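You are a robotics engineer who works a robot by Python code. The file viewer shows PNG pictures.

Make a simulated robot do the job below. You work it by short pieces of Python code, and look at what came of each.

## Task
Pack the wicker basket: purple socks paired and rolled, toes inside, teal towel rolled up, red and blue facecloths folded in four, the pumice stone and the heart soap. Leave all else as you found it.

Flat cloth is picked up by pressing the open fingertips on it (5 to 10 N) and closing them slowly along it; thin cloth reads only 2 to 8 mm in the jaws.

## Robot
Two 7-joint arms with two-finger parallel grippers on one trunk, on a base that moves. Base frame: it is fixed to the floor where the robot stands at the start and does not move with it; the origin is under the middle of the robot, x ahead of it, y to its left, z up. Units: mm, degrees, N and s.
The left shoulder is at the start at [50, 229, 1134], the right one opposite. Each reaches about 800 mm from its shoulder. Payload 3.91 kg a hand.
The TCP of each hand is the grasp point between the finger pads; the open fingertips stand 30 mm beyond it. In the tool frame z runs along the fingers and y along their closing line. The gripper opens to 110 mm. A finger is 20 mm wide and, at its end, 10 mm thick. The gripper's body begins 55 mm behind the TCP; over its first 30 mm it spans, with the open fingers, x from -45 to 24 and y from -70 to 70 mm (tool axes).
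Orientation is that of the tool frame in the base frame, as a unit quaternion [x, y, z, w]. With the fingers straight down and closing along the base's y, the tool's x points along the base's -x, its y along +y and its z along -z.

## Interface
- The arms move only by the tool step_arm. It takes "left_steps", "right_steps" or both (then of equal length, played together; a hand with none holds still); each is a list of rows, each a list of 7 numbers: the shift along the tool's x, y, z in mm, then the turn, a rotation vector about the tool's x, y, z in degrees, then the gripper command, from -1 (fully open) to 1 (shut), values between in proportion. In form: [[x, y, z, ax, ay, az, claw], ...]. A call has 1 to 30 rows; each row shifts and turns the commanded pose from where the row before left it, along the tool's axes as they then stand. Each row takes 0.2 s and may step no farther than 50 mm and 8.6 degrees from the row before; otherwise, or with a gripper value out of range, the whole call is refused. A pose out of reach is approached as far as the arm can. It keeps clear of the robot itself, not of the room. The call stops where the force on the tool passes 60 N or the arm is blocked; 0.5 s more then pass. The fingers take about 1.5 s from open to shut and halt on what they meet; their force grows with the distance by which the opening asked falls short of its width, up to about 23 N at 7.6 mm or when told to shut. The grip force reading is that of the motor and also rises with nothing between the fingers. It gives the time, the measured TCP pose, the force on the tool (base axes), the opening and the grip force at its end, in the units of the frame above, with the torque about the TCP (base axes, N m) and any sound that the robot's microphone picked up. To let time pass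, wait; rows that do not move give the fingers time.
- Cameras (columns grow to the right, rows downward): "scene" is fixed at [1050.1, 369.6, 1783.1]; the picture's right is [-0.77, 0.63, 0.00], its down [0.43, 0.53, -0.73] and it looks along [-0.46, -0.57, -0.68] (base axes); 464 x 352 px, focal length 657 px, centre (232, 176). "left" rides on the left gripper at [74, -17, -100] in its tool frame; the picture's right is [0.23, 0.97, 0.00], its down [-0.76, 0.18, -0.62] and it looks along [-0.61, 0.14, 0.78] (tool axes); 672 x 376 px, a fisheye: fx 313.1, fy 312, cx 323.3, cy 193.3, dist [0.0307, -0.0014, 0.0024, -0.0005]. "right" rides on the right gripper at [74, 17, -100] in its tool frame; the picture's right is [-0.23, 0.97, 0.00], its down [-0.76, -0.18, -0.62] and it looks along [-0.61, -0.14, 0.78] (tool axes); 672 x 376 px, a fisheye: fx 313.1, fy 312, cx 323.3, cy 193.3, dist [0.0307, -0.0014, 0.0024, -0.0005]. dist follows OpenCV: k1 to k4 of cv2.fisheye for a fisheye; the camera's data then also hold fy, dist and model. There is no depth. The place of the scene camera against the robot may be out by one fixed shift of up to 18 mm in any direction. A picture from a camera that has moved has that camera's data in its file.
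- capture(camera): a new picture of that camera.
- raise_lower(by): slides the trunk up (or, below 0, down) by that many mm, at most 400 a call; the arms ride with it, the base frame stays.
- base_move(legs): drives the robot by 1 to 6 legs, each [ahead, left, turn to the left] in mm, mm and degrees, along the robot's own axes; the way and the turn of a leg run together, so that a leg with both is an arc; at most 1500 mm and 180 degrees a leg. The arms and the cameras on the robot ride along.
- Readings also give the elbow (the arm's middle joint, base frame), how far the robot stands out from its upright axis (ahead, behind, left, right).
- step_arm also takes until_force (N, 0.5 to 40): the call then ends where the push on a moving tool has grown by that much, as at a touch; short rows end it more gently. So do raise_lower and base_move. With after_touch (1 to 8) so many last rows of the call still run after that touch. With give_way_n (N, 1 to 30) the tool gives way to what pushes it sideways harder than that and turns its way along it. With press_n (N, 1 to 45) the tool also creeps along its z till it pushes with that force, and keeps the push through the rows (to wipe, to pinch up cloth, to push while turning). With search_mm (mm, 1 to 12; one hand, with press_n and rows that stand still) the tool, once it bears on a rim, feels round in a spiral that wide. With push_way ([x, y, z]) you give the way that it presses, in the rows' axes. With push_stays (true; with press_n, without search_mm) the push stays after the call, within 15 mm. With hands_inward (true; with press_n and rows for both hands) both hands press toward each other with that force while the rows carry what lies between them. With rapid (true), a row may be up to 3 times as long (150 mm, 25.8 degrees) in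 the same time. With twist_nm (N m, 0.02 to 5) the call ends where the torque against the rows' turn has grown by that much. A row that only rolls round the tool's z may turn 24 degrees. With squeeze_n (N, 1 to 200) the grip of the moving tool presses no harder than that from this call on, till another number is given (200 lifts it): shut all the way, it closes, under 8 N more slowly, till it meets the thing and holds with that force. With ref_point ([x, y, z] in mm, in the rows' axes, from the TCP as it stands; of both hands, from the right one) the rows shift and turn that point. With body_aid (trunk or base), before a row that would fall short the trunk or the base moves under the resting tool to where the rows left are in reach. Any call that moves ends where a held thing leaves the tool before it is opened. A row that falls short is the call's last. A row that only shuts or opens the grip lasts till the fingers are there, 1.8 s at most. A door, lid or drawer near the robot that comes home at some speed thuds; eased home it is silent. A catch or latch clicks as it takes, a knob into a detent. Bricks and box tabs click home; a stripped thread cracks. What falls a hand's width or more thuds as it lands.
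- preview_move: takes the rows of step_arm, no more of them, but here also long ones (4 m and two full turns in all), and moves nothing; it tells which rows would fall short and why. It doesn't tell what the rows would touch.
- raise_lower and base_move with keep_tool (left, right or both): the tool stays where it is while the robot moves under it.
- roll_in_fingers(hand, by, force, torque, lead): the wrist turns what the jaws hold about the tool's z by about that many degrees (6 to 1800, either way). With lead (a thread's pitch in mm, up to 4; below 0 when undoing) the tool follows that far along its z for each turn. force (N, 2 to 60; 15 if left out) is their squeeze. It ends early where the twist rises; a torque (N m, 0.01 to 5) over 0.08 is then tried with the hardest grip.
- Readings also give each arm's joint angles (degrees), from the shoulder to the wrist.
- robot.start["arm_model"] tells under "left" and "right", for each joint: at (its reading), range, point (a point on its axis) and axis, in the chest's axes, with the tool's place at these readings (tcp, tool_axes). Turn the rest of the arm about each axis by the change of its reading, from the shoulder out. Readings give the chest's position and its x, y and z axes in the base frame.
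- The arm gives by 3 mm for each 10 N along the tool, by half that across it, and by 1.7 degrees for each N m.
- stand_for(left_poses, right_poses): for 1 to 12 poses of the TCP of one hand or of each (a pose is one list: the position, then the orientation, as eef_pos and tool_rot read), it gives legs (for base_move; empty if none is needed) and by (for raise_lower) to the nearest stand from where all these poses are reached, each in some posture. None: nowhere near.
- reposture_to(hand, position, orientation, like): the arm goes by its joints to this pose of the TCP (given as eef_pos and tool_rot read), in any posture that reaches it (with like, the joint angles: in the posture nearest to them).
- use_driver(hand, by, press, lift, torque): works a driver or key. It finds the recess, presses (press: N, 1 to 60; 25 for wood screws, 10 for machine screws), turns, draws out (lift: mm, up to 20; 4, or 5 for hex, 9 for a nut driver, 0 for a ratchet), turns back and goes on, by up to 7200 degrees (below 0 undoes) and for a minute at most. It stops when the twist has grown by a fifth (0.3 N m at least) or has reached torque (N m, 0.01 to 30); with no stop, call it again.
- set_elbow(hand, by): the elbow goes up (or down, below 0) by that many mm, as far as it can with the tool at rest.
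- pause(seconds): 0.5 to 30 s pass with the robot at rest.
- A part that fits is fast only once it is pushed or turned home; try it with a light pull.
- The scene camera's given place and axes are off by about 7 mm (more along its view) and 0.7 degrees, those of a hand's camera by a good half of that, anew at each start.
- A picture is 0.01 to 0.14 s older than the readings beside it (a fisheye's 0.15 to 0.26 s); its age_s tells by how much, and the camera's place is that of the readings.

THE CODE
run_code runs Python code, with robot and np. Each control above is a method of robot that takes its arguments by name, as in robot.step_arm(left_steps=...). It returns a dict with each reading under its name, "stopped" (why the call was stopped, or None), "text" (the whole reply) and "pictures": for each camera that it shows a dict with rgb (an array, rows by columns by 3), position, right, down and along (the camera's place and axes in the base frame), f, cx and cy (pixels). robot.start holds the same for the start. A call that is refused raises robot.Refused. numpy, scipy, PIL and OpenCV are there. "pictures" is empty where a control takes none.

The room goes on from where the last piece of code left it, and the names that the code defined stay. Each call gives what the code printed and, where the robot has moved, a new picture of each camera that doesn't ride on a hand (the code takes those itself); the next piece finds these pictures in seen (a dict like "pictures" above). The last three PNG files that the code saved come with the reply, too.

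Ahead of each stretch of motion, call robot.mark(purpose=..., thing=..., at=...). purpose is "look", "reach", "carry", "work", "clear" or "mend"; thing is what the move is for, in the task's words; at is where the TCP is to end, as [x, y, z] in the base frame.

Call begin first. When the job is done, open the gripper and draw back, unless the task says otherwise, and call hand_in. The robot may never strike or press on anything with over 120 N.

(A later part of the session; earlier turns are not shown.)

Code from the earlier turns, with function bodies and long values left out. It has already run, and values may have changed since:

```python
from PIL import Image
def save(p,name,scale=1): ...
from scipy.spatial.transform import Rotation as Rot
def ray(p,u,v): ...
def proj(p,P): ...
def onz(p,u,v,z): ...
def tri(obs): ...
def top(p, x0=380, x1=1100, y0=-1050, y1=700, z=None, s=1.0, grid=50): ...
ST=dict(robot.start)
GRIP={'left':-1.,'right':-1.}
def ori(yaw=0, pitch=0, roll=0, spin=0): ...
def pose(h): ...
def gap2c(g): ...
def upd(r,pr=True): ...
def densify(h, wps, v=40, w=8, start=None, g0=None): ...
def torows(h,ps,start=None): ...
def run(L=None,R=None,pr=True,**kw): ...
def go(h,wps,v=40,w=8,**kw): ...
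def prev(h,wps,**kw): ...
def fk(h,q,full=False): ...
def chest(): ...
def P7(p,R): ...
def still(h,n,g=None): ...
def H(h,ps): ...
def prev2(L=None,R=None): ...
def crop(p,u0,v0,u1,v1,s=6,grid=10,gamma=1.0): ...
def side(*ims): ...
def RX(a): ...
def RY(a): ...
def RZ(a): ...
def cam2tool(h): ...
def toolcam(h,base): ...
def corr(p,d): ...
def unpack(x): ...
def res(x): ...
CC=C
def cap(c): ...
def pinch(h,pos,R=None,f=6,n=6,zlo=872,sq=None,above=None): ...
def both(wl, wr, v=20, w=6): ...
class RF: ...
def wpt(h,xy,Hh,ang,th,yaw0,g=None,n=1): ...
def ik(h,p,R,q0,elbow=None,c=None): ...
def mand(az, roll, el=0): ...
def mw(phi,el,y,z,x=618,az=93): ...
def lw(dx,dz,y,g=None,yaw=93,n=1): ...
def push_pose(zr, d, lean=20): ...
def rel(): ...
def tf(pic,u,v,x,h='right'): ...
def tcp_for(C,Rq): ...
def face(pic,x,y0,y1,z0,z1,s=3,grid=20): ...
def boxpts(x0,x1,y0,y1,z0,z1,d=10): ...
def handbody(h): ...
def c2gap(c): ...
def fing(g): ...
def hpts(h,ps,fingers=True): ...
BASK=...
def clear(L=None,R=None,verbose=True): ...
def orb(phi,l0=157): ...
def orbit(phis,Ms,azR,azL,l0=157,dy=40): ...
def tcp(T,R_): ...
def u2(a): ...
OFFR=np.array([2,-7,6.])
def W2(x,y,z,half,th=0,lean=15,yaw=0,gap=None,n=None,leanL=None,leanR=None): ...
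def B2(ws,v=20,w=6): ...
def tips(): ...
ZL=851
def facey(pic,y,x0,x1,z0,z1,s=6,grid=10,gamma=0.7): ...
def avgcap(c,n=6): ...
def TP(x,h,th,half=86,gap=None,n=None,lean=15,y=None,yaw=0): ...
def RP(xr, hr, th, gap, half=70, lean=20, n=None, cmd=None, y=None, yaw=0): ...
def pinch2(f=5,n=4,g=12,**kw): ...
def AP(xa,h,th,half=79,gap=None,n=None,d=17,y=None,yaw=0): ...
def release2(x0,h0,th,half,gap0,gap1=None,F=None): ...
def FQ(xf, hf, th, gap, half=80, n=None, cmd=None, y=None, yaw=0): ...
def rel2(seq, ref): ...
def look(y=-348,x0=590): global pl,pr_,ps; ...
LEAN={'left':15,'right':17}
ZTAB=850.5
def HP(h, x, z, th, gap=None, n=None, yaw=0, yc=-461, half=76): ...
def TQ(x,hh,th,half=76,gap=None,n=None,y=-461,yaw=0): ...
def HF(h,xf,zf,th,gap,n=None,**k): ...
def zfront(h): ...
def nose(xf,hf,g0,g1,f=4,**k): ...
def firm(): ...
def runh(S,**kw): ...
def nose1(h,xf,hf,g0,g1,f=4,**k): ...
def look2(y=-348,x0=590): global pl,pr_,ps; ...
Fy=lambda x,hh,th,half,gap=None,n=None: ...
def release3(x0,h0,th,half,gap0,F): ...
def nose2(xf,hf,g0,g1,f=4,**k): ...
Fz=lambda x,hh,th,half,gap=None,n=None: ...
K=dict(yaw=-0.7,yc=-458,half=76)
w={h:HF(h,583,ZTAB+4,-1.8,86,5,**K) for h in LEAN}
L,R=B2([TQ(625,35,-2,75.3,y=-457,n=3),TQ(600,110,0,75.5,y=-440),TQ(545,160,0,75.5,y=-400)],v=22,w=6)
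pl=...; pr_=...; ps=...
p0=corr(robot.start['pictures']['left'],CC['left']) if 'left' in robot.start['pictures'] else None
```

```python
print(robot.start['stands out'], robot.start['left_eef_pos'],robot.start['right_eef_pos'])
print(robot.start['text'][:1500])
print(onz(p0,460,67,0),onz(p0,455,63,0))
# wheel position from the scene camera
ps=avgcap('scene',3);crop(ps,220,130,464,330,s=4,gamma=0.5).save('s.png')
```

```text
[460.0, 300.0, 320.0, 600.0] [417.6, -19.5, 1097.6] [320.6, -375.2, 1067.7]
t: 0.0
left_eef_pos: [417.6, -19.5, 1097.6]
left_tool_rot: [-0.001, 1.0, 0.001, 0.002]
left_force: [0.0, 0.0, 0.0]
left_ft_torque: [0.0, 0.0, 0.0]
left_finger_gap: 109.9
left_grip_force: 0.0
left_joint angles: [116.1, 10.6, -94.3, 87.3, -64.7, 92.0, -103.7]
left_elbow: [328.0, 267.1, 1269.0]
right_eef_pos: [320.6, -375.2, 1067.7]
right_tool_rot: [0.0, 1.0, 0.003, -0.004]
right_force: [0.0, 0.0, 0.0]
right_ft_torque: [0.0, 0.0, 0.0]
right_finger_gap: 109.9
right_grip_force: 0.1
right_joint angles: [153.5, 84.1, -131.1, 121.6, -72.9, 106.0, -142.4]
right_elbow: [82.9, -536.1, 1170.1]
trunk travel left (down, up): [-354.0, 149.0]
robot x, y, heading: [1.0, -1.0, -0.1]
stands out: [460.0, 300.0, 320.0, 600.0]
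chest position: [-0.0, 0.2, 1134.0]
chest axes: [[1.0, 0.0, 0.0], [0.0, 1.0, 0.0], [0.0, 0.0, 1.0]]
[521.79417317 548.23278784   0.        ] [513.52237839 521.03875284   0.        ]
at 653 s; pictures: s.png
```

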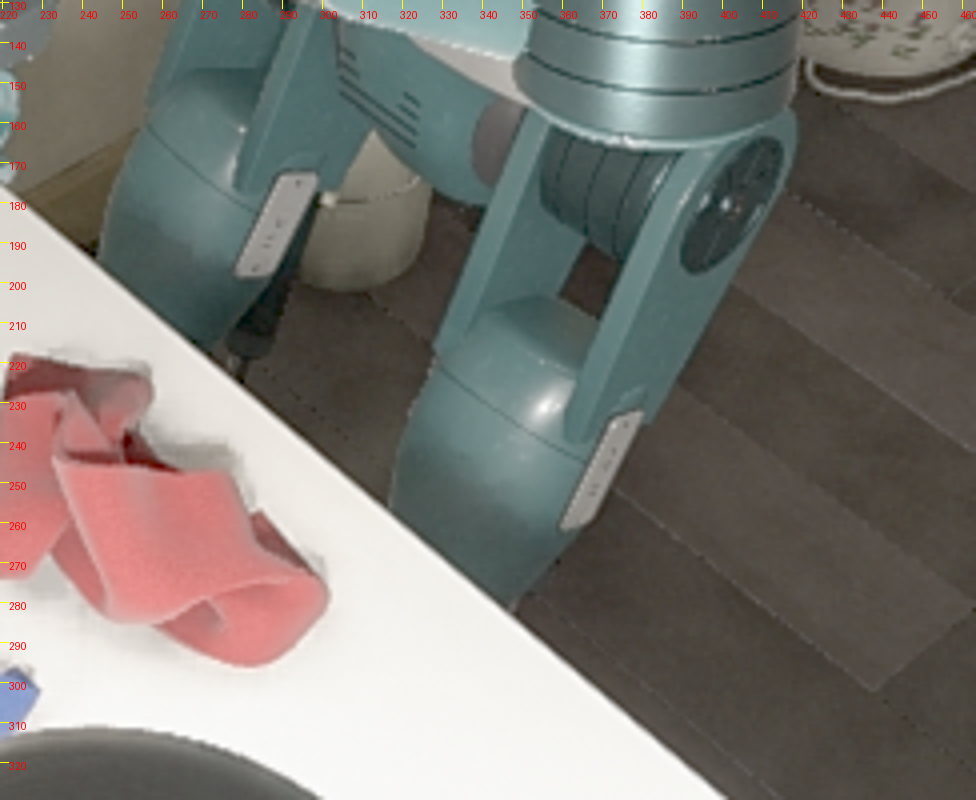

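```python
robot.mark(purpose='carry',thing='teal towel',at=[495,180,1040])
r=robot.base_move(legs=[[-45,560,0]]);upd(r);print(ST['robot x, y, heading']);tips()
pl=cap('left'); pr_=cap('right')
save(pl,'l.png',1.5);top(pl,-800,900,-300,1200,z=0,s=0.5,grid=200).save('t.png')
```

```text
t 658.0 stopped None
  left [ 503.8  249.9 1038.9] F [0.5, -0.5, -0.8] gap 22.1 gf 6.3 q [ 108   30 -106  121  -79   62   -2]
  right [ 507.    75.4 1044.1] F [0.3, 1.1, -0.6] gap 26.0 gf 6.5 q [ 55  47 -46 128 -93 101 -18]
[156.7, 225.0, -0.2]
tips [ 503.8  242.3 1009.9] [ 505.    91.  1009.3] dist 151.3
at 658 s; pictures: scene, l.png, t.png
```

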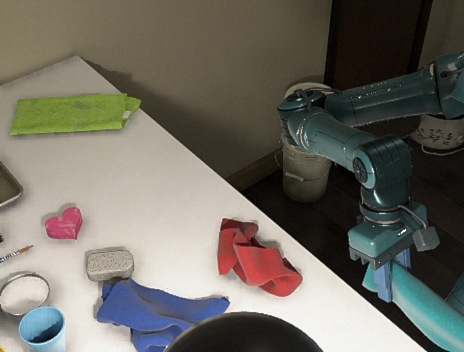

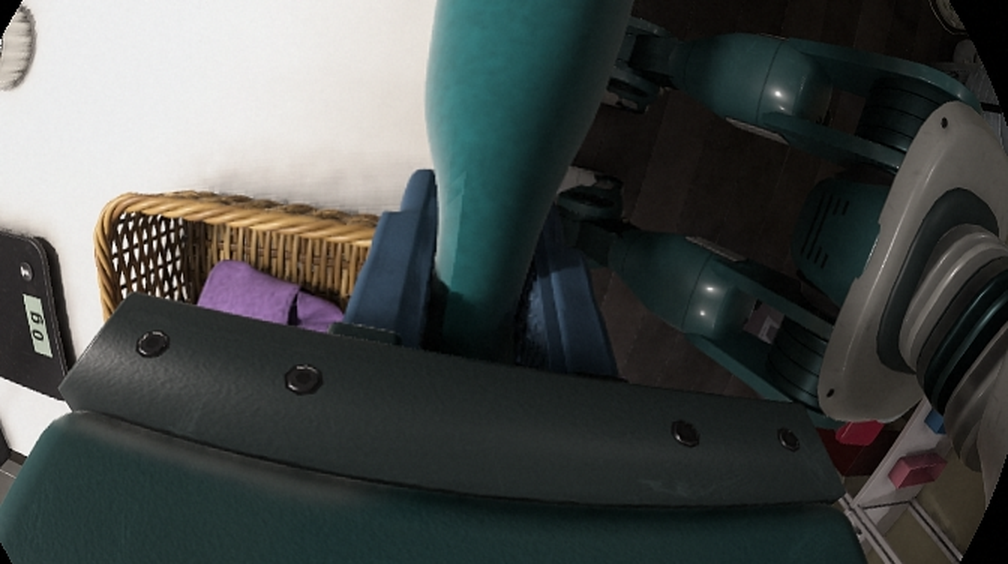

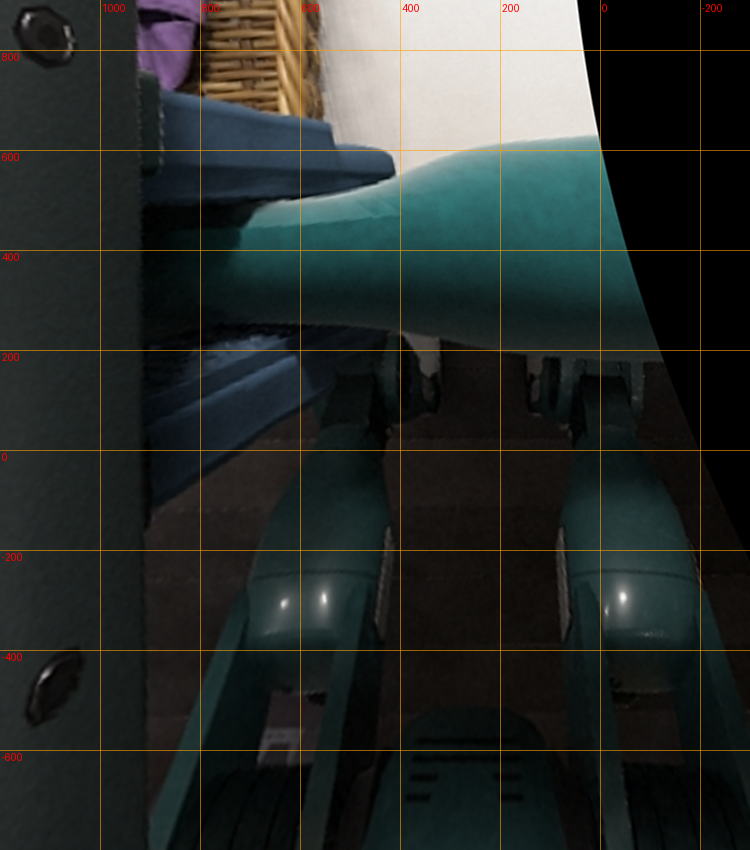

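```python
robot.mark(purpose='carry',thing='teal towel',at=[535,468,1000])
r=robot.base_move(legs=[[0,215,0]]);upd(r);print(ST['robot x, y, heading']);tips()
L,R=B2([TQ(540,125,-10,75.3,y=468)],v=22,w=6);clear(L,R)
if prev2(L,R):
    r=run(L,R);tips()
    pl=cap('left'); pr_=cap('right')
    side(Image.fromarray(pl['rgb']),Image.fromarray(pr_['rgb'])).save('b.png')
    a=top(pl,420,740,440,680,z=943,s=2.5,grid=20);b=top(pr_,420,740,240,480,z=949,s=2.5,grid=20);side(a,b).save('t.png')
    a=top(pl,420,740,440,680,z=862,s=2.5,grid=20);b=top(pr_,420,740,240,480,z=880,s=2.5,grid=20);side(a,b).save('t2.png')
```

```text
t 660.6 stopped None
  left [ 504.9  464.6 1038.9] F [0.5, -0.6, -0.6] gap 22.1 gf 6.6 q [ 108   30 -106  121  -79   62   -2]
  right [ 507.7  290.2 1044.1] F [0.2, 1.0, -0.1] gap 26.0 gf 6.9 q [ 55  47 -46 128 -93 101 -18]
[157.9, 436.4, -0.5]
tips [ 504.9  457.  1009.9] [ 505.7  305.8 1009.3] dist 151.2
min hand-hand 25 (row 0), body over table L 182 R 180, basket 63 (row 0)
PREV every row is in reach
t 662.5 stopped None
  left [ 545.   551.7 1004.2] F [0.2, -0.1, -0.7] gap 21.6 gf 6.2 q [ 101   43 -107  112  -71   68  -26]
  right [ 546.9  378.  1010.3] F [0.2, 0.3, -0.5] gap 25.5 gf 6.1 q [ 61  29 -58 108 -94  99 -17]
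tips [540.  543.8 975.7] [539.8 393.7 976.1] dist 150.1
at 663 s; pictures: scene, b.png, t.png, t2.png
```

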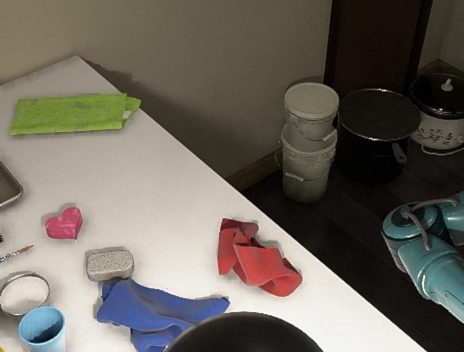

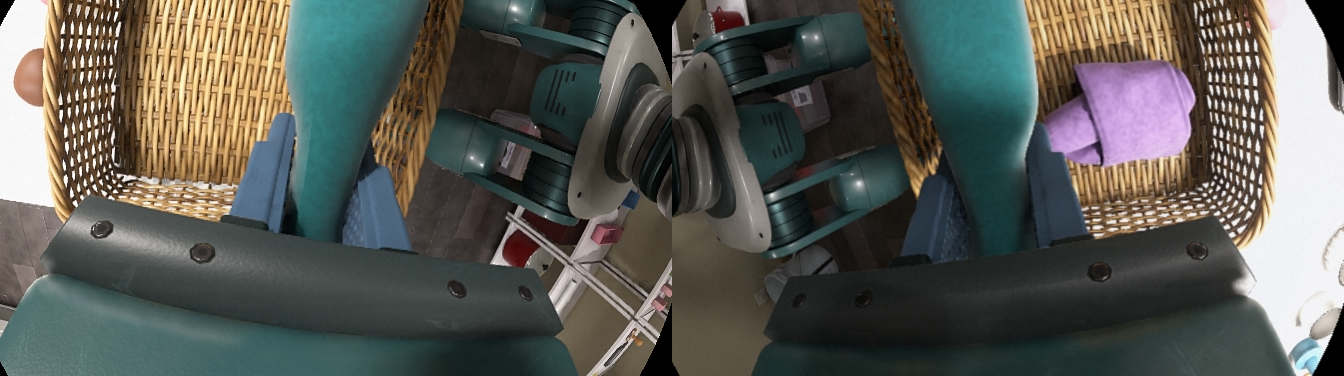

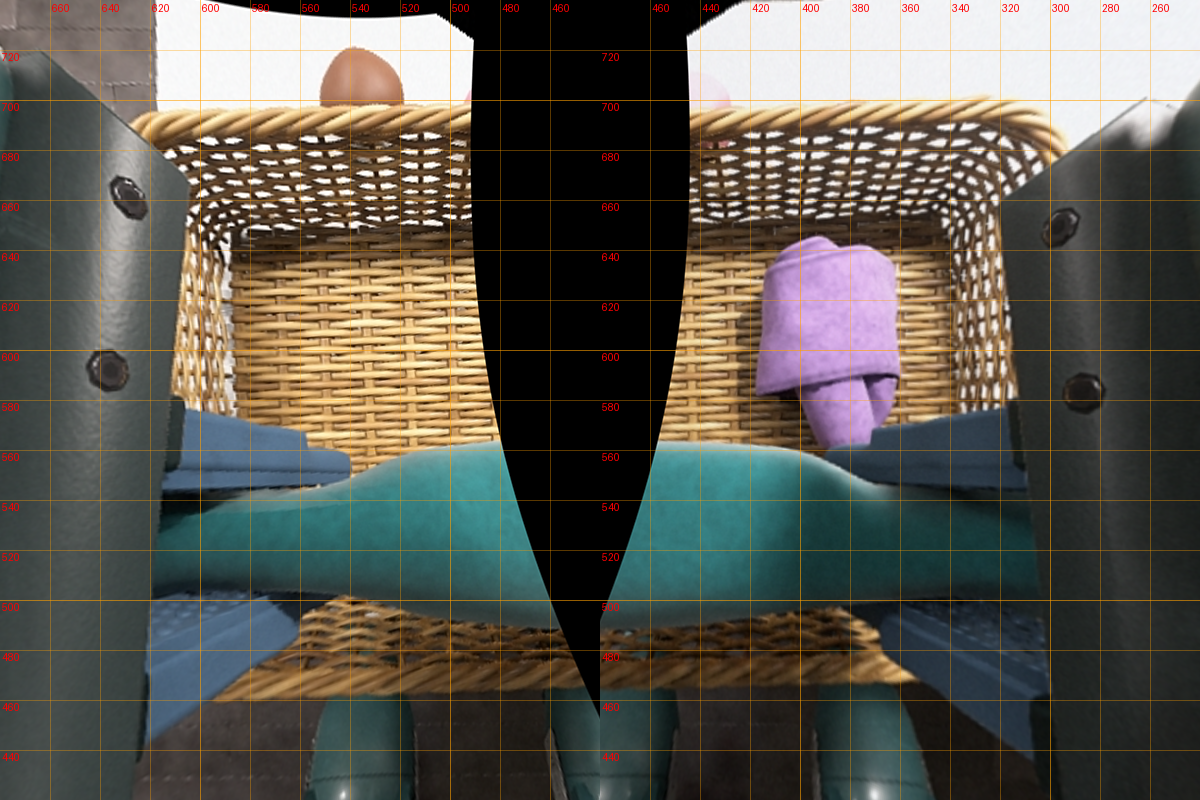

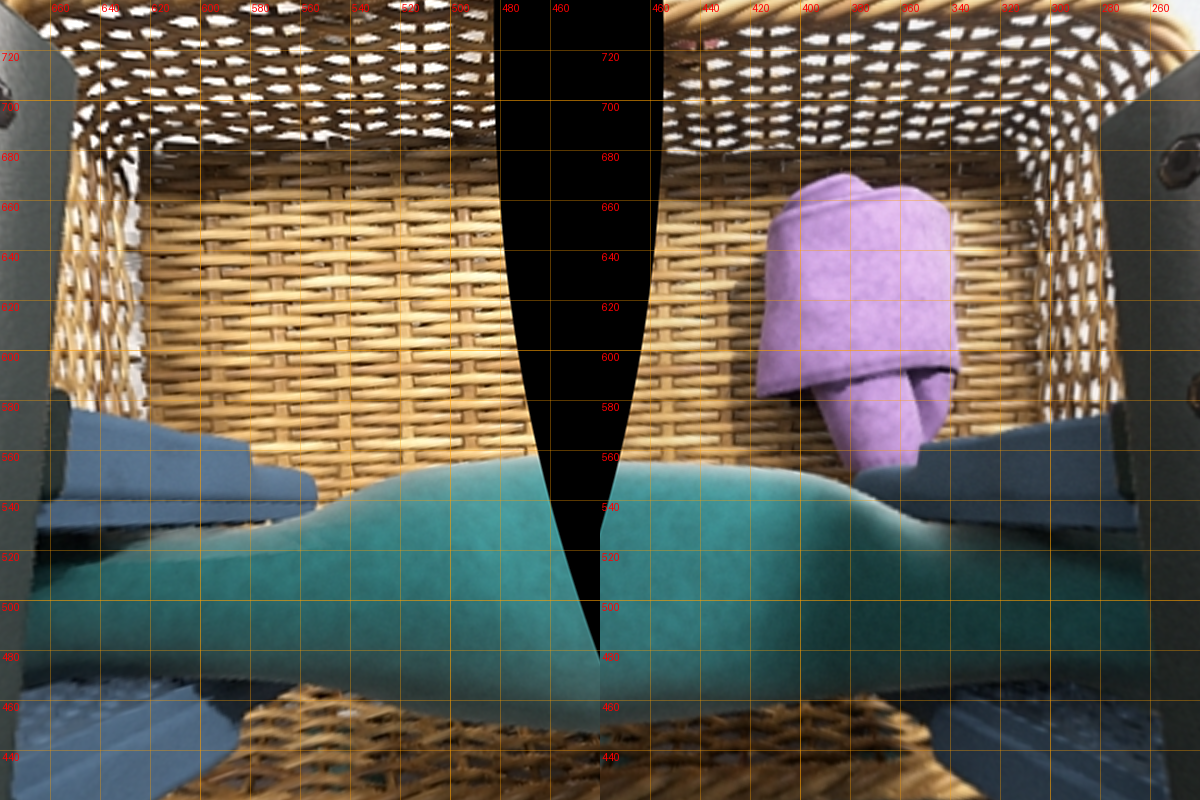

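```python
for x,hh,th,g in [(521,16,-13,24),(521,16,-13,52),(521,16,-18,52),(521,22,-13,52),(521,16,-22,52)]:
    L,R=B2([TQ(x,hh,th,75.3,y=474,gap=g)],v=40,w=8);print(x,hh,th,g,end=' ');clear(L[-1:],R[-1:]);prev2(L[-1:],R[-1:])
print(BASK.min(0),BASK.max(0))
```

```text
521 16 -13 24 min hand-hand 26 (row 0), body over table L 69 R 67, basket 10 (row 0)
PREV every row is in reach
521 16 -13 52 min hand-hand 26 (row 0), body over table L 69 R 67, basket 10 (row 0)
PREV every row is in reach
521 16 -18 52 min hand-hand 26 (row 0), body over table L 61 R 59, basket 11 (row 0)
PREV every row is in reach
521 22 -13 52 min hand-hand 26 (row 0), body over table L 75 R 73, basket 15 (row 0)
PREV every row is in reach
521 16 -22 52 min hand-hand 26 (row 0), body over table L 55 R 53, basket 11 (row 0)
PREV every row is in reach
[455. 272. 860.] [700. 640. 946.]
at 663 s; pictures: scene
```

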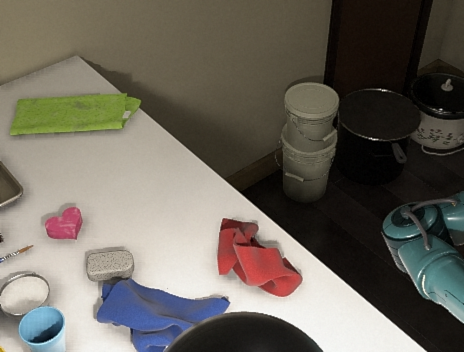

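```python
robot.mark(purpose='carry',thing='teal towel',at=[528,470,897])
L,R=B2([TQ(518,60,-14,75.3,y=471),TQ(517,34,-15,75.3,y=471)],v=18,w=6);clear(L,R);r=run(L,R)
L,R=B2([TQ(521,16,-15,75.3,y=471)],v=5,w=6);r=run(L,R,until_force=4);o=tips()
hh=(o['left'][2]+o['right'][2])/2-ZL
robot.mark(purpose='clear',thing='teal towel',at=[570,470,1020])
ws=[TQ(521,hh+3,-14,75.3,y=471,gap=50,n=5),TQ(533,70,-13,77,y=471,gap=56,n=4),TQ(565,140,-6,90,y=468,gap=60)]
L,R=B2(ws,v=20,w=6);clear(L,R);r=run(L,R,squeeze_n=200);tips()
pl=cap('left'); pr_=cap('right')
side(Image.fromarray(pl['rgb']),Image.fromarray(pr_['rgb'])).save('b.png')
a=top(pl,420,740,440,680,z=880,s=2.5,grid=20);b=top(pr_,420,740,240,480,z=886,s=2.5,grid=20);side(a,b).save('t2.png')
```

```text
min hand-hand 26 (row 0), body over table L 84 R 82, basket 20 (row 5)
t 664.3 stopped None
  left [524.9 554.4 913. ] F [0.2, -0.4, -0.7] gap 21.6 gf 6.5 q [  91   41 -113  109  -75   61  -29]
  right [526.9 379.6 918.3] F [0.1, 1.1, -0.6] gap 25.5 gf 6.2 q [  52   30  -64  105 -100   92  -22]
t 665.6 stopped None
  left [528.  553.9 895.9] F [0.6, 0.1, 0.7] gap 21.4 gf 6.3 q [  89   40 -114  107  -76   60  -29]
  right [530.1 379.8 901.3] F [0.6, 0.7, -0.1] gap 25.5 gf 6.6 q [  51   30  -65  103 -101   91  -23]
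tips [520.5 546.2 867.9] [520.6 395.5 867.6] dist 150.7
min hand-hand 25 (row 0), body over table L 68 R 65, basket 13 (row 0)
t 666.4 stopped stopped in row 2 (left hand): the held thing left the tool; the commanded pose is now the measured one
  left [527.6 554.  895.7] F [0.2, -0.1, -0.2] gap 18.6 gf 16.2 q [  89   41 -114  107  -77   59  -29]
  right [530.  380.3 902.2] F [0.2, 1.3, -0.5] gap 23.0 gf 8.3 q [  51   30  -65  103 -102   91  -23]
tips [520.4 546.1 867.7] [520.7 395.9 868.4] dist 150.2
at 666 s; pictures: scene, b.png, t2.png
```

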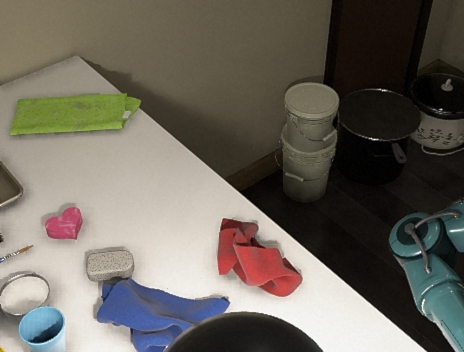

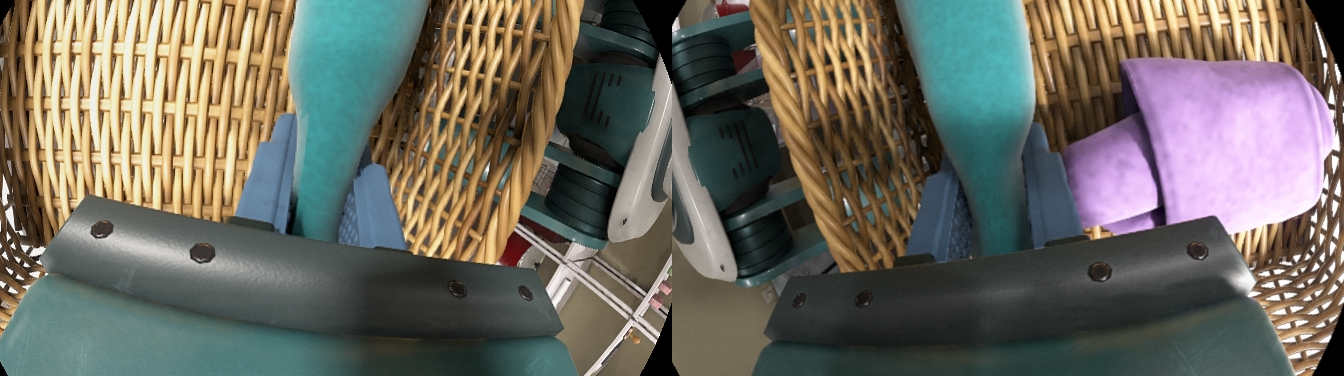

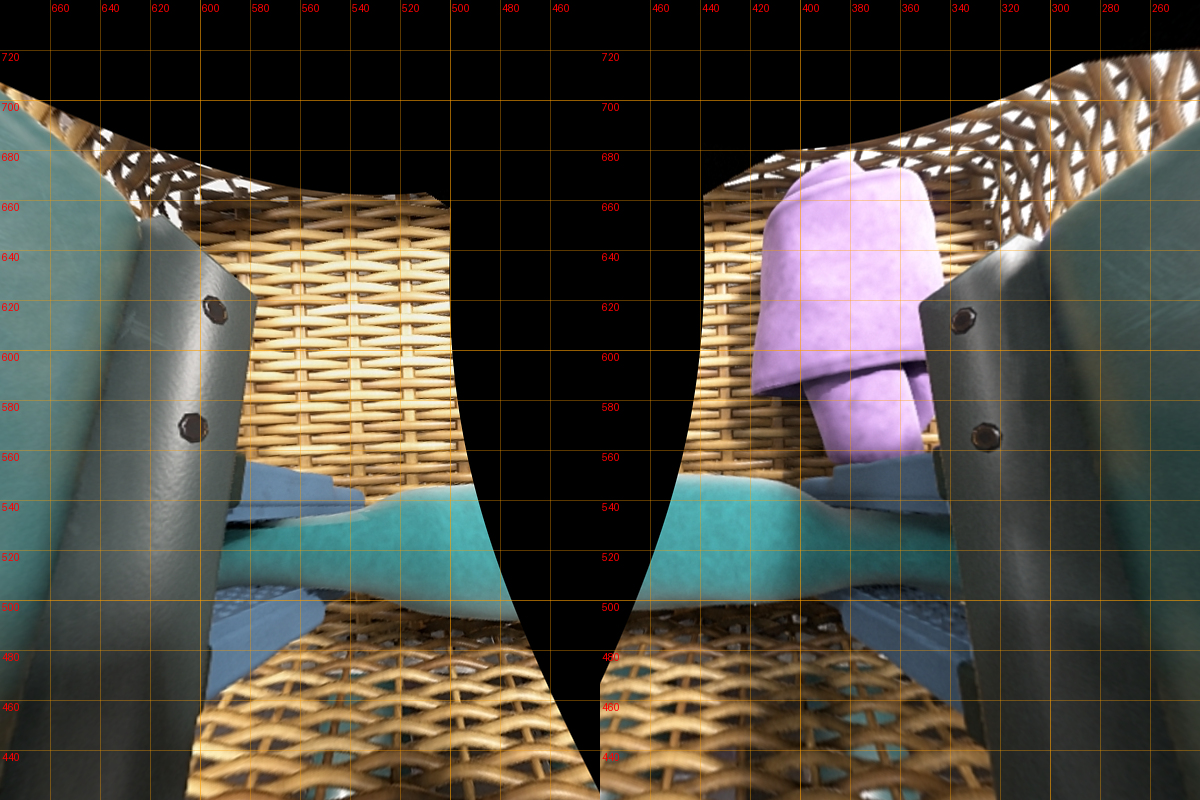

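```python
for h in LEAN: GRIP[h]=gap2c(26)
ws=[TQ(521,hh+3,-14,75.3,y=471,gap=50,n=4),TQ(533,70,-13,77,y=471,gap=56,n=4),TQ(565,140,-6,90,y=468,gap=60)]
L,R=B2(ws,v=20,w=6);clear(L,R);r=run(L,R);tips()
pl=cap('left'); pr_=cap('right')
side(Image.fromarray(pl['rgb']),Image.fromarray(pr_['rgb'])).save('b.png')
a=top(pl,420,740,440,680,z=880,s=2.5,grid=20);b=top(pr_,420,740,240,480,z=886,s=2.5,grid=20);side(a,b).save('t2.png')
```

```text
min hand-hand 25 (row 0), body over table L 68 R 67, basket 14 (row 0)
t 669.3 stopped None
  left [ 568.   566.  1020.3] F [0.2, 0.5, -0.6] gap 59.6 gf 0.1 q [ 102   45 -106  110  -71   70  -29]
  right [ 569.5  362.5 1026. ] F [0.2, 0.3, -0.3] gap 60.3 gf 0.1 q [ 64  31 -58 107 -95  99 -20]
tips [564.9 558.2 991.5] [564.5 378.4 991.5] dist 179.9
at 669 s; pictures: scene, b.png, t2.png
```

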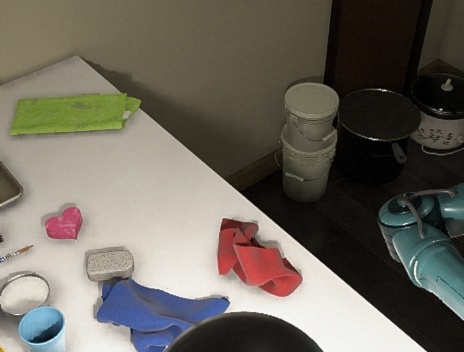

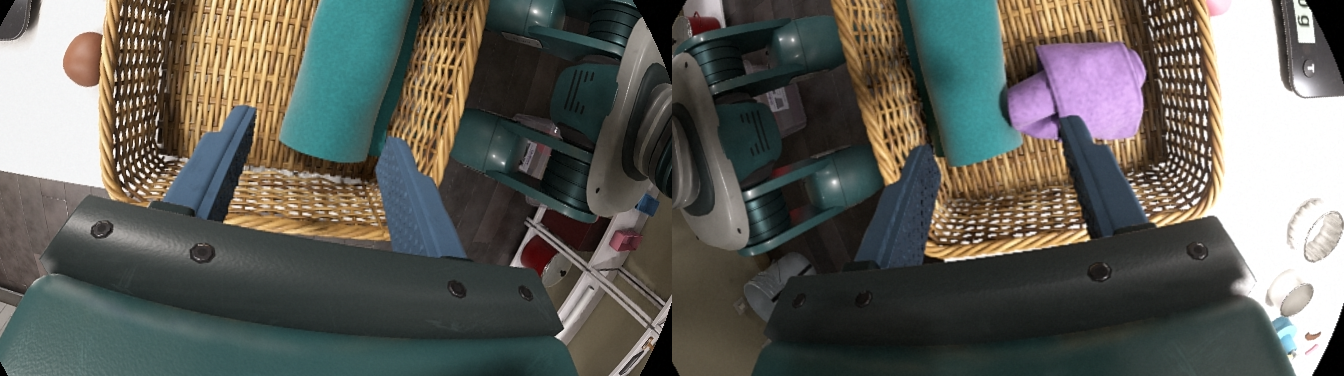

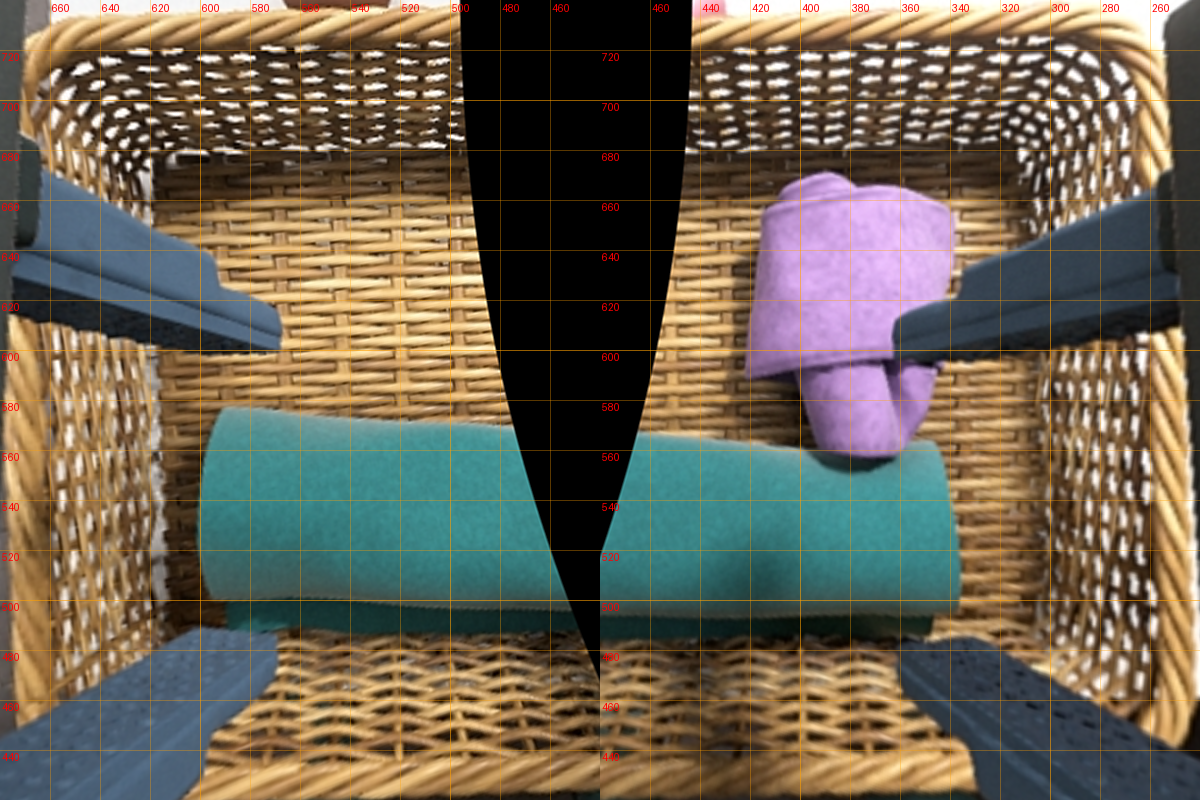

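```python
robot.mark(purpose='reach',thing='red facecloth',at=[575,-180,1020])
r=robot.base_move(legs=[[12,-645,0]]);upd(r);print(ST['robot x, y, heading']);tips()
pl=cap('left'); pr_=cap('right');ps=avgcap('scene',8)
side(Image.fromarray(pl['rgb']),Image.fromarray(pr_['rgb'])).save('b.png')
a=top(pl,440,700,-220,-30,z=865,s=3,grid=20);b=top(pr_,440,700,-350,-160,z=871,s=3,grid=20);side(a,b).save('t2.png')
crop(ps,205,205,315,310,s=9,gamma=0.9).save('s.png')
```

```text
t 675.4 stopped None
  left [ 578.   -70.7 1019.8] F [0.2, 0.3, -0.4] gap 59.6 gf 0.0 q [ 102   45 -106  110  -71   70  -29]
  right [ 582.1 -274.  1025.9] F [0.0, 0.1, -0.2] gap 60.3 gf 0.1 q [ 64  31 -58 107 -95  99 -20]
[169.3, -200.3, 0.2]
tips [574.9 -78.5 991. ] [ 577.  -258.1  991.4] dist 179.7
at 675 s; pictures: scene, b.png, t2.png, s.png
```

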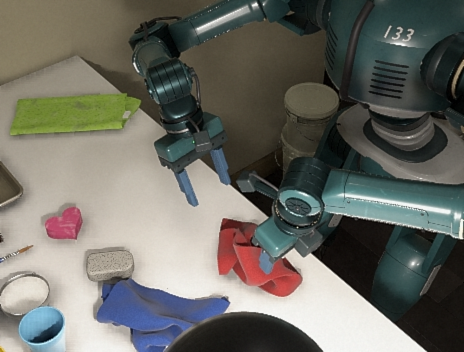

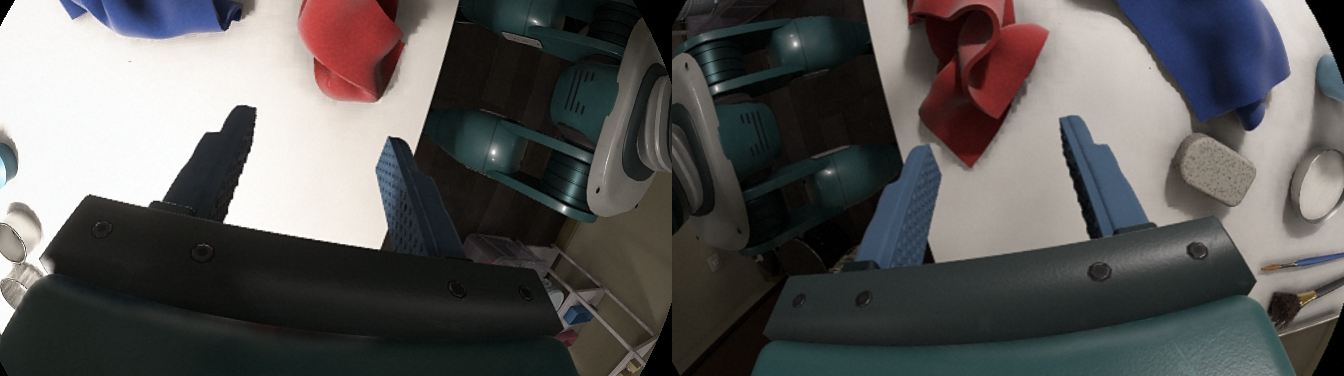

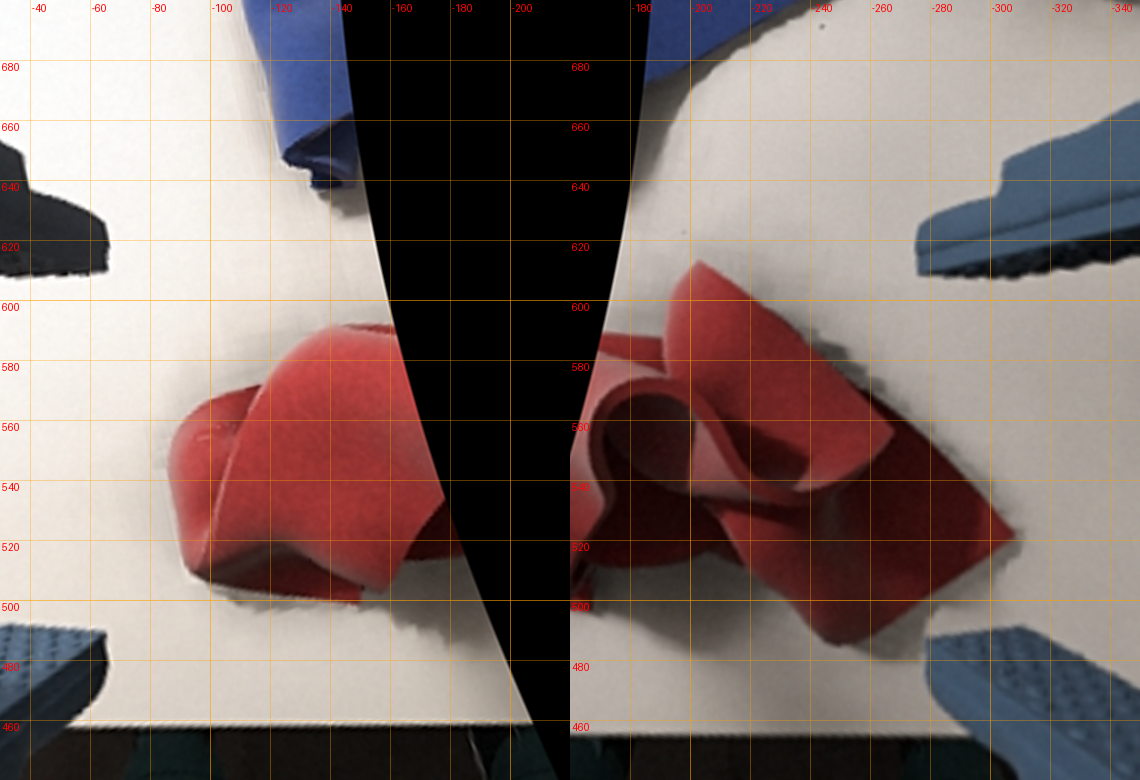

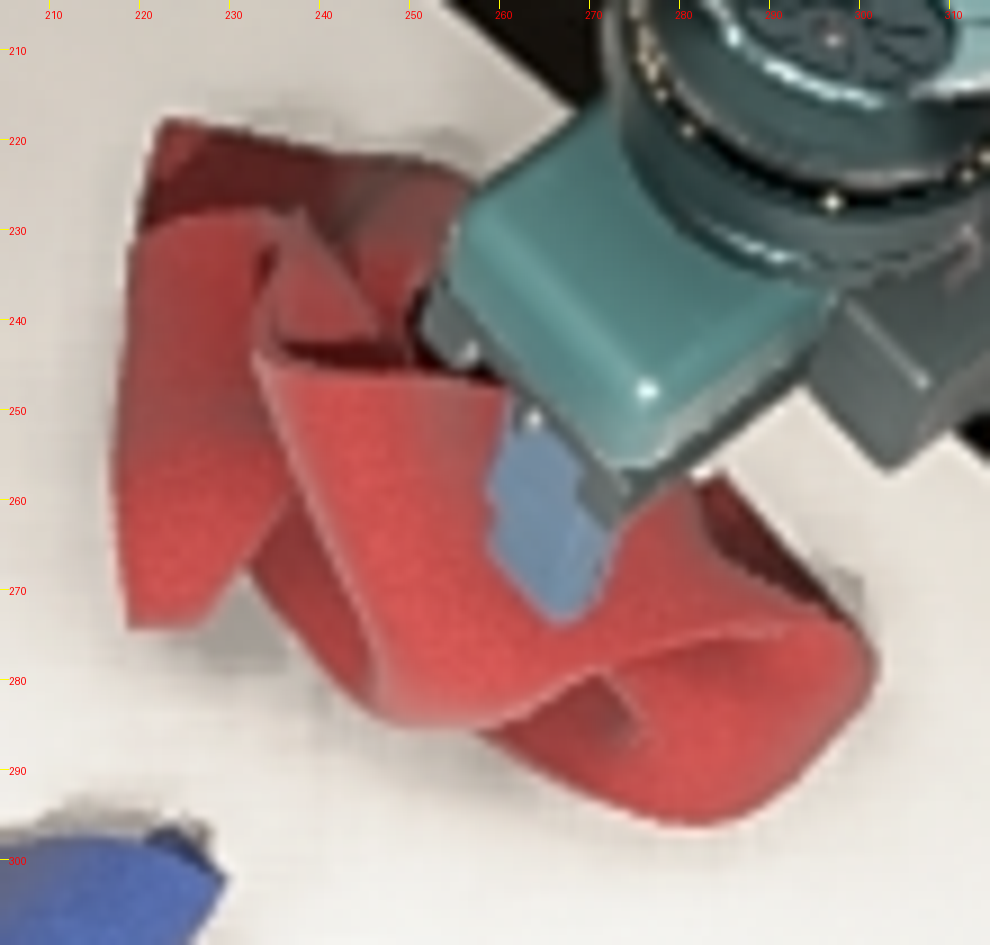

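```python
side(crop(pr_,225,0,395,180,s=5,gamma=0.6),crop(pl,280,0,420,120,s=5,gamma=0.7)).save('b.png')
def pix(p,x,y,z): return proj(p,np.array([x,y,z],float))
def offs(p):
    q=dict(p);q['position']=p['position']-OFFR;return q
prL=offs(pr_)
print('C1',tri([(prL,*pix(pr_,521,-307.5,871)),(ps,222.8,217.8)]))
print('C2',tri([(prL,*pix(pr_,556,-267.5,871)),(ps,220,230.5)]))
print('fold',tri([(prL,*pix(pr_,613,-203,871)),(ps,219,274)]))
print('C4',tri([(pl,*pix(pl,499,-150,865)),(ps,284.5,257)]))
print('looptop',tri([(prL,*pix(pr_,574,-190,871)),(ps,233,244)]))
```

```text
C1 (array([ 523.2, -300.6,  869.1]), [3.0, 3.0])
C2 (array([ 563.4, -257.9,  897.6]), [3.1, 3.1])
fold (array([ 613.8, -198.4,  869.7]), [3.4, 3.4])
C4 (array([ 506.3, -148.4,  879.6]), [1.6, 1.6])
looptop (array([ 584.1, -195.5,  931.4]), [3.3, 3.3])
at 675 s; pictures: b.png
```

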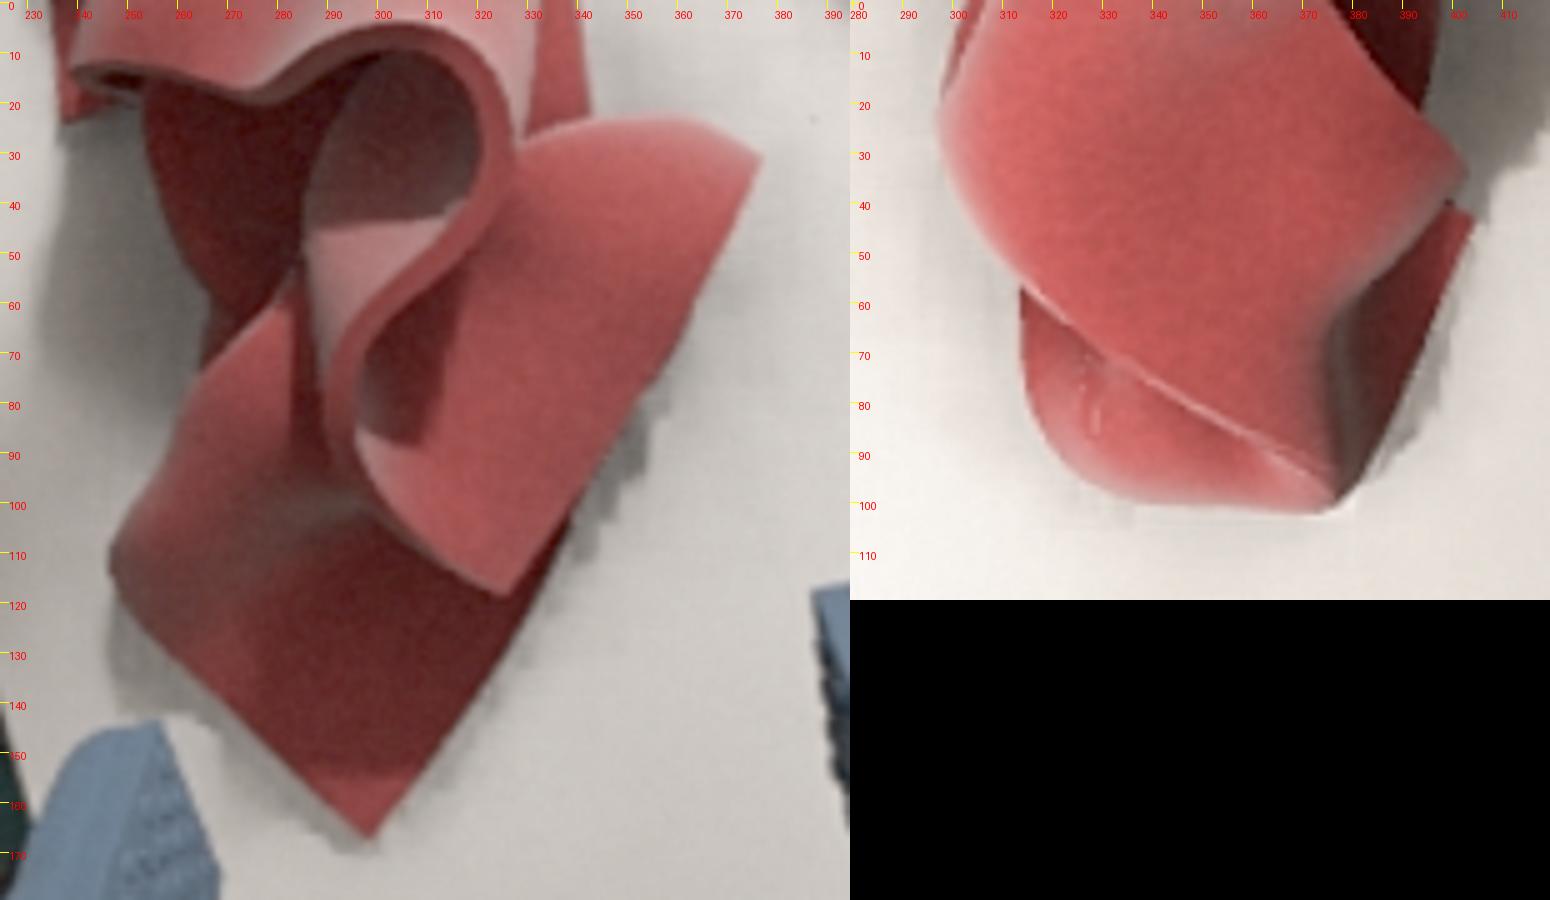

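```python
def HO(h,yaw=0,th=0,lean=15):
    s=1 if h=='left' else -1
    return Rot.from_euler('z',yaw,degrees=True)*Rot.from_euler('y',-th,degrees=True)*ori(90*s,-lean)
def HT(h,T,yaw=0,th=0,lean=15,gap=None,n=None):
    # T: tip centre in left-told coordinates
    R_=HO(h,yaw,th,lean);return (tcp(np.array(T,float)+(OFFR if h=='right' else 0),R_),R_,gap)+((n,) if n else ())
def capL(h):
    p=cap(h);return offs(p) if h=='right' else p
robot.mark(purpose='reach',thing='red facecloth',at=[522,-283,950])
R=densify('right',[HT('right',(512,-277,922),31,4,12,42)],v=22,w=7)
if prev2(None,R) and clear(None,R)[:,0].min()>10:
    r=run(R=R);p=capL('right');save(p,'r.png',1.5)
    top(p,450,630,-340,-200,z=856,s=5,grid=20).save('t.png')
    print('C1',tri([(prL,*pix(pr_,521,-307.5,871)),(ps,222.8,217.8)]))
```

```text
PREV every row is in reach
min hand-hand 54 (row 0), body over table L 202 R 140, basket 312 (row 0)
t 676.8 stopped None
  left [ 577.9  -69.8 1019.9] F [0.2, 0.3, -0.4] gap 59.6 gf 0.0 q [ 102   45 -106  110  -71   70  -29]
  right [ 514.7 -289.9  957.3] F [0.4, -0.2, -0.2] gap 42.1 gf 0.2 q [  56   38  -66  122 -105   94  -45]
C1 (array([ 523.2, -300.6,  869.1]), [3.0, 3.0])
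at 677 s; pictures: scene, r.png, t.png
```

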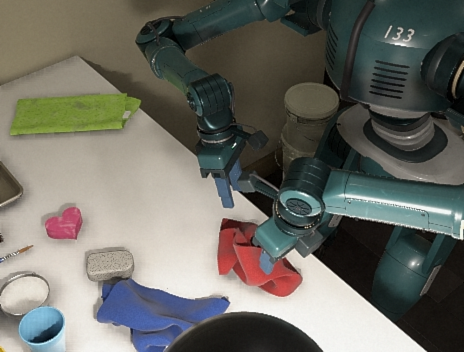

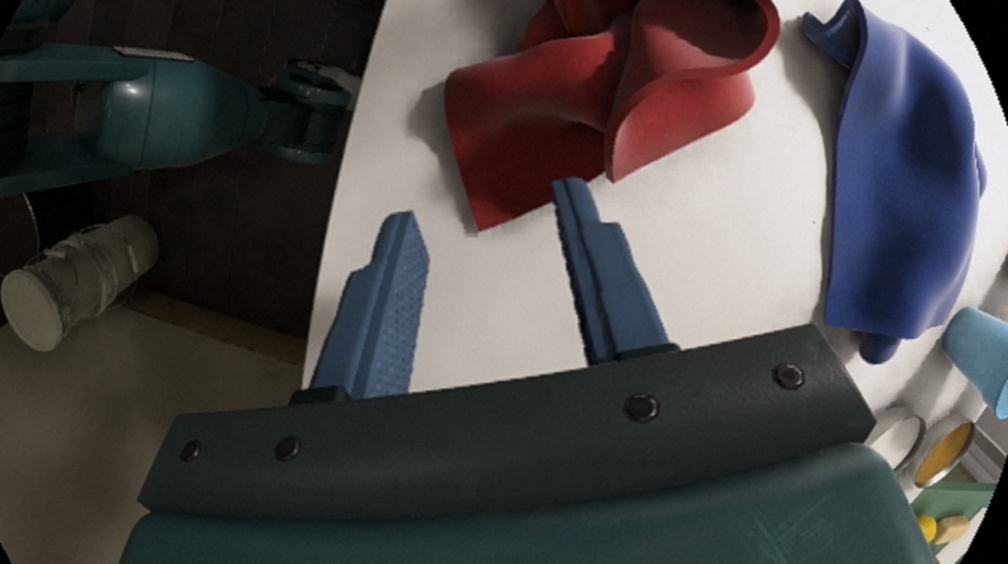

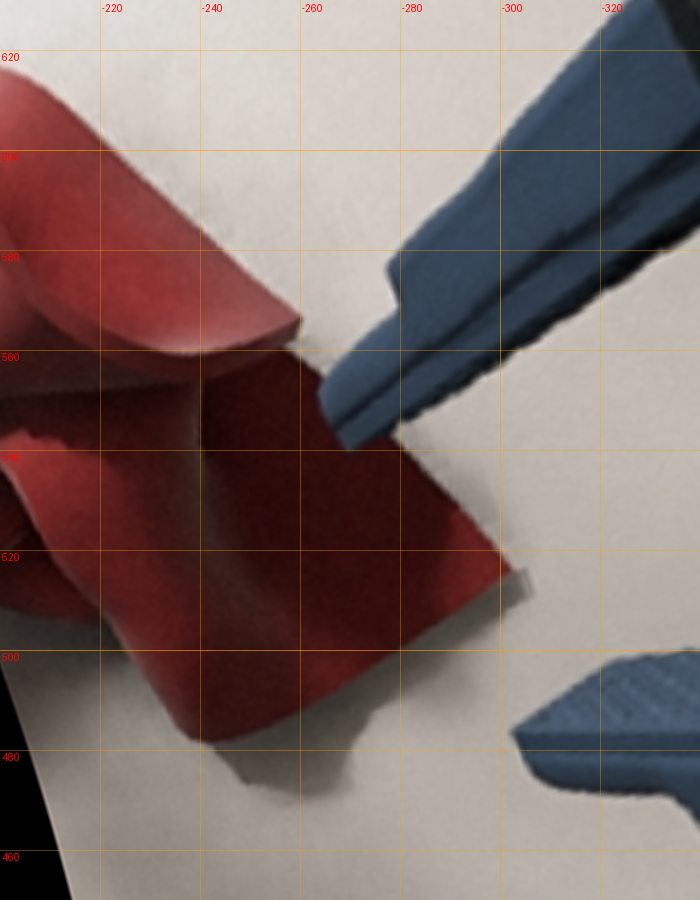

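```python
def grab(h,xy,yaw,th,lean,gap,f=6,z=None,via=None,g1=12,n=6):
    hl=10*np.sin(np.radians(lean))+(gap/2+10)*np.sin(np.radians(abs(th)))
    z=ZTAB+hl+1 if z is None else z
    ws=list(via or [])+[HT(h,(xy[0],xy[1],z),yaw,th,lean,gap,4)]
    S={h:densify(h,ws,v=16,w=7)};o=clear(S.get('left'),S.get('right'))
    if o[:,0].min()<8 or not prev2(S.get('left'),S.get('right')): print('not done');return
    r=runh(S,pr=False)
    if r['stopped']: print(r['stopped']);return
    r=runh({h:still(h,2)},press_n=f,pr=False);print('press',ST[h+'_force'],(pose(h)[0]-ws[-1][0]).round(1))
    r=runh({h:still(h,n,g1)},press_n=f,pr=False)
    r=runh({h:[(*pose(h),1.0)]*2})
    if ST[h+'_grip_force']<12: firm1(h)
    return r
def firm1(h):
    r=robot.step_arm(**{h+'_steps':[[0,0,0,0,0,0,gap2c(ST[h+'_finger_gap']+2.5)],[0,0,0,0,0,0,1.0],[0,0,0,0,0,0,1.0]]});upd(r)
robot.mark(purpose='reach',thing='red facecloth',at=[521,-283,890])
r=grab('right',(517.3,-271),30,3.5,12,41,via=[HT('right',(511,-274,875),30,3.5,12,41)])
p=capL('right');save(p,'r.png',1.5)
```

```text
min hand-hand 109 (row 6), body over table L 202 R 74, basket 312 (row 0)
PREV every row is in reach
press [0.3, -0.1, 0.0] [-0.1  0.7 -4.4]
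t 683.5 stopped None
  left [ 577.7  -69.7 1020. ] F [0.2, 0.4, -0.5] gap 59.6 gf 0.1 q [ 102   45 -106  110  -71   70  -29]
  right [ 521.9 -281.8  885.4] F [1.4, 0.9, 6.6] gap 6.2 gf 13.0 q [  50   37  -71  116 -115   86  -48]
at 684 s; pictures: scene, r.png
```

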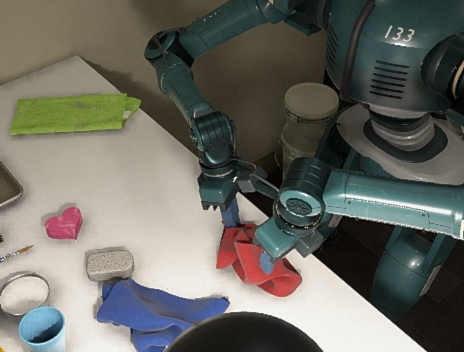

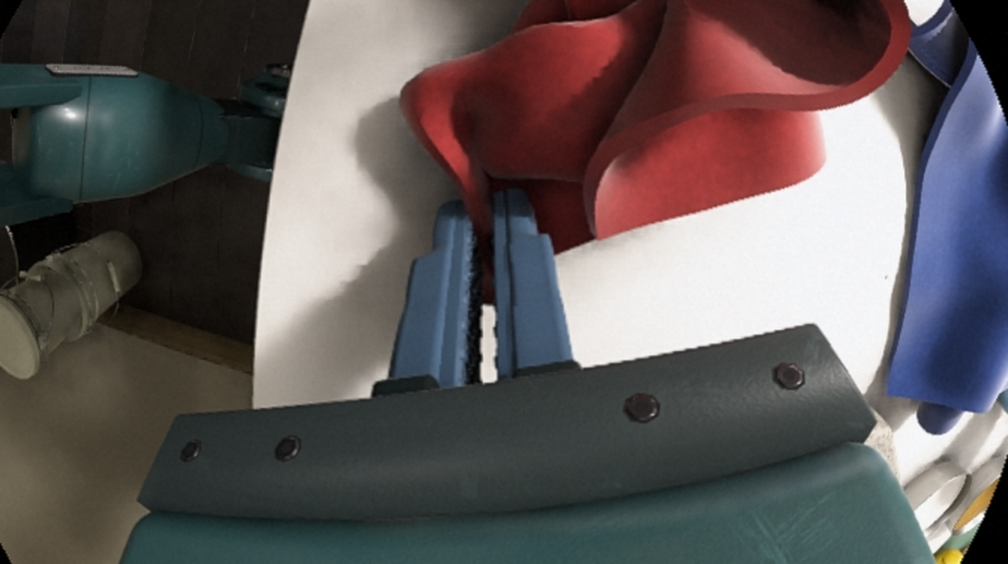

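```python
robot.mark(purpose='work',thing='red facecloth',at=[537,-395,1195])
R=densify('right',[HT('right',(519,-275,890),28,2,12,None,2),HT('right',(528,-330,1030),12,0,14),HT('right',(535,-380,1160),0,0,15)],v=24,w=6)
if prev2(None,R) and clear(None,R)[:,0].min()>10:
    r=run(R=R);p=capL('right');pl=cap('left');ps=cap('scene')
    side(Image.fromarray(pl['rgb']),Image.fromarray(p['rgb'])).save('b.png');save(ps,'s.png',2)
    face(ps,535,-560,-200,840,1200,s=2,grid=20).save('f.png')
```

```text
PREV every row is in reach
min hand-hand 99 (row 3), body over table L 203 R 89, basket 312 (row 0)
t 687.1 stopped None
  left [ 578.   -69.8 1019.7] F [0.1, 0.5, -0.8] gap 59.6 gf 0.2 q [ 102   45 -106  110  -71   70  -29]
  right [ 538.5 -394.4 1192.2] F [0.4, -0.1, -0.9] gap 4.6 gf 22.5 q [ 94  54 -60 115 -66 105 -22]
at 687 s; pictures: scene, b.png, s.png, f.png
```

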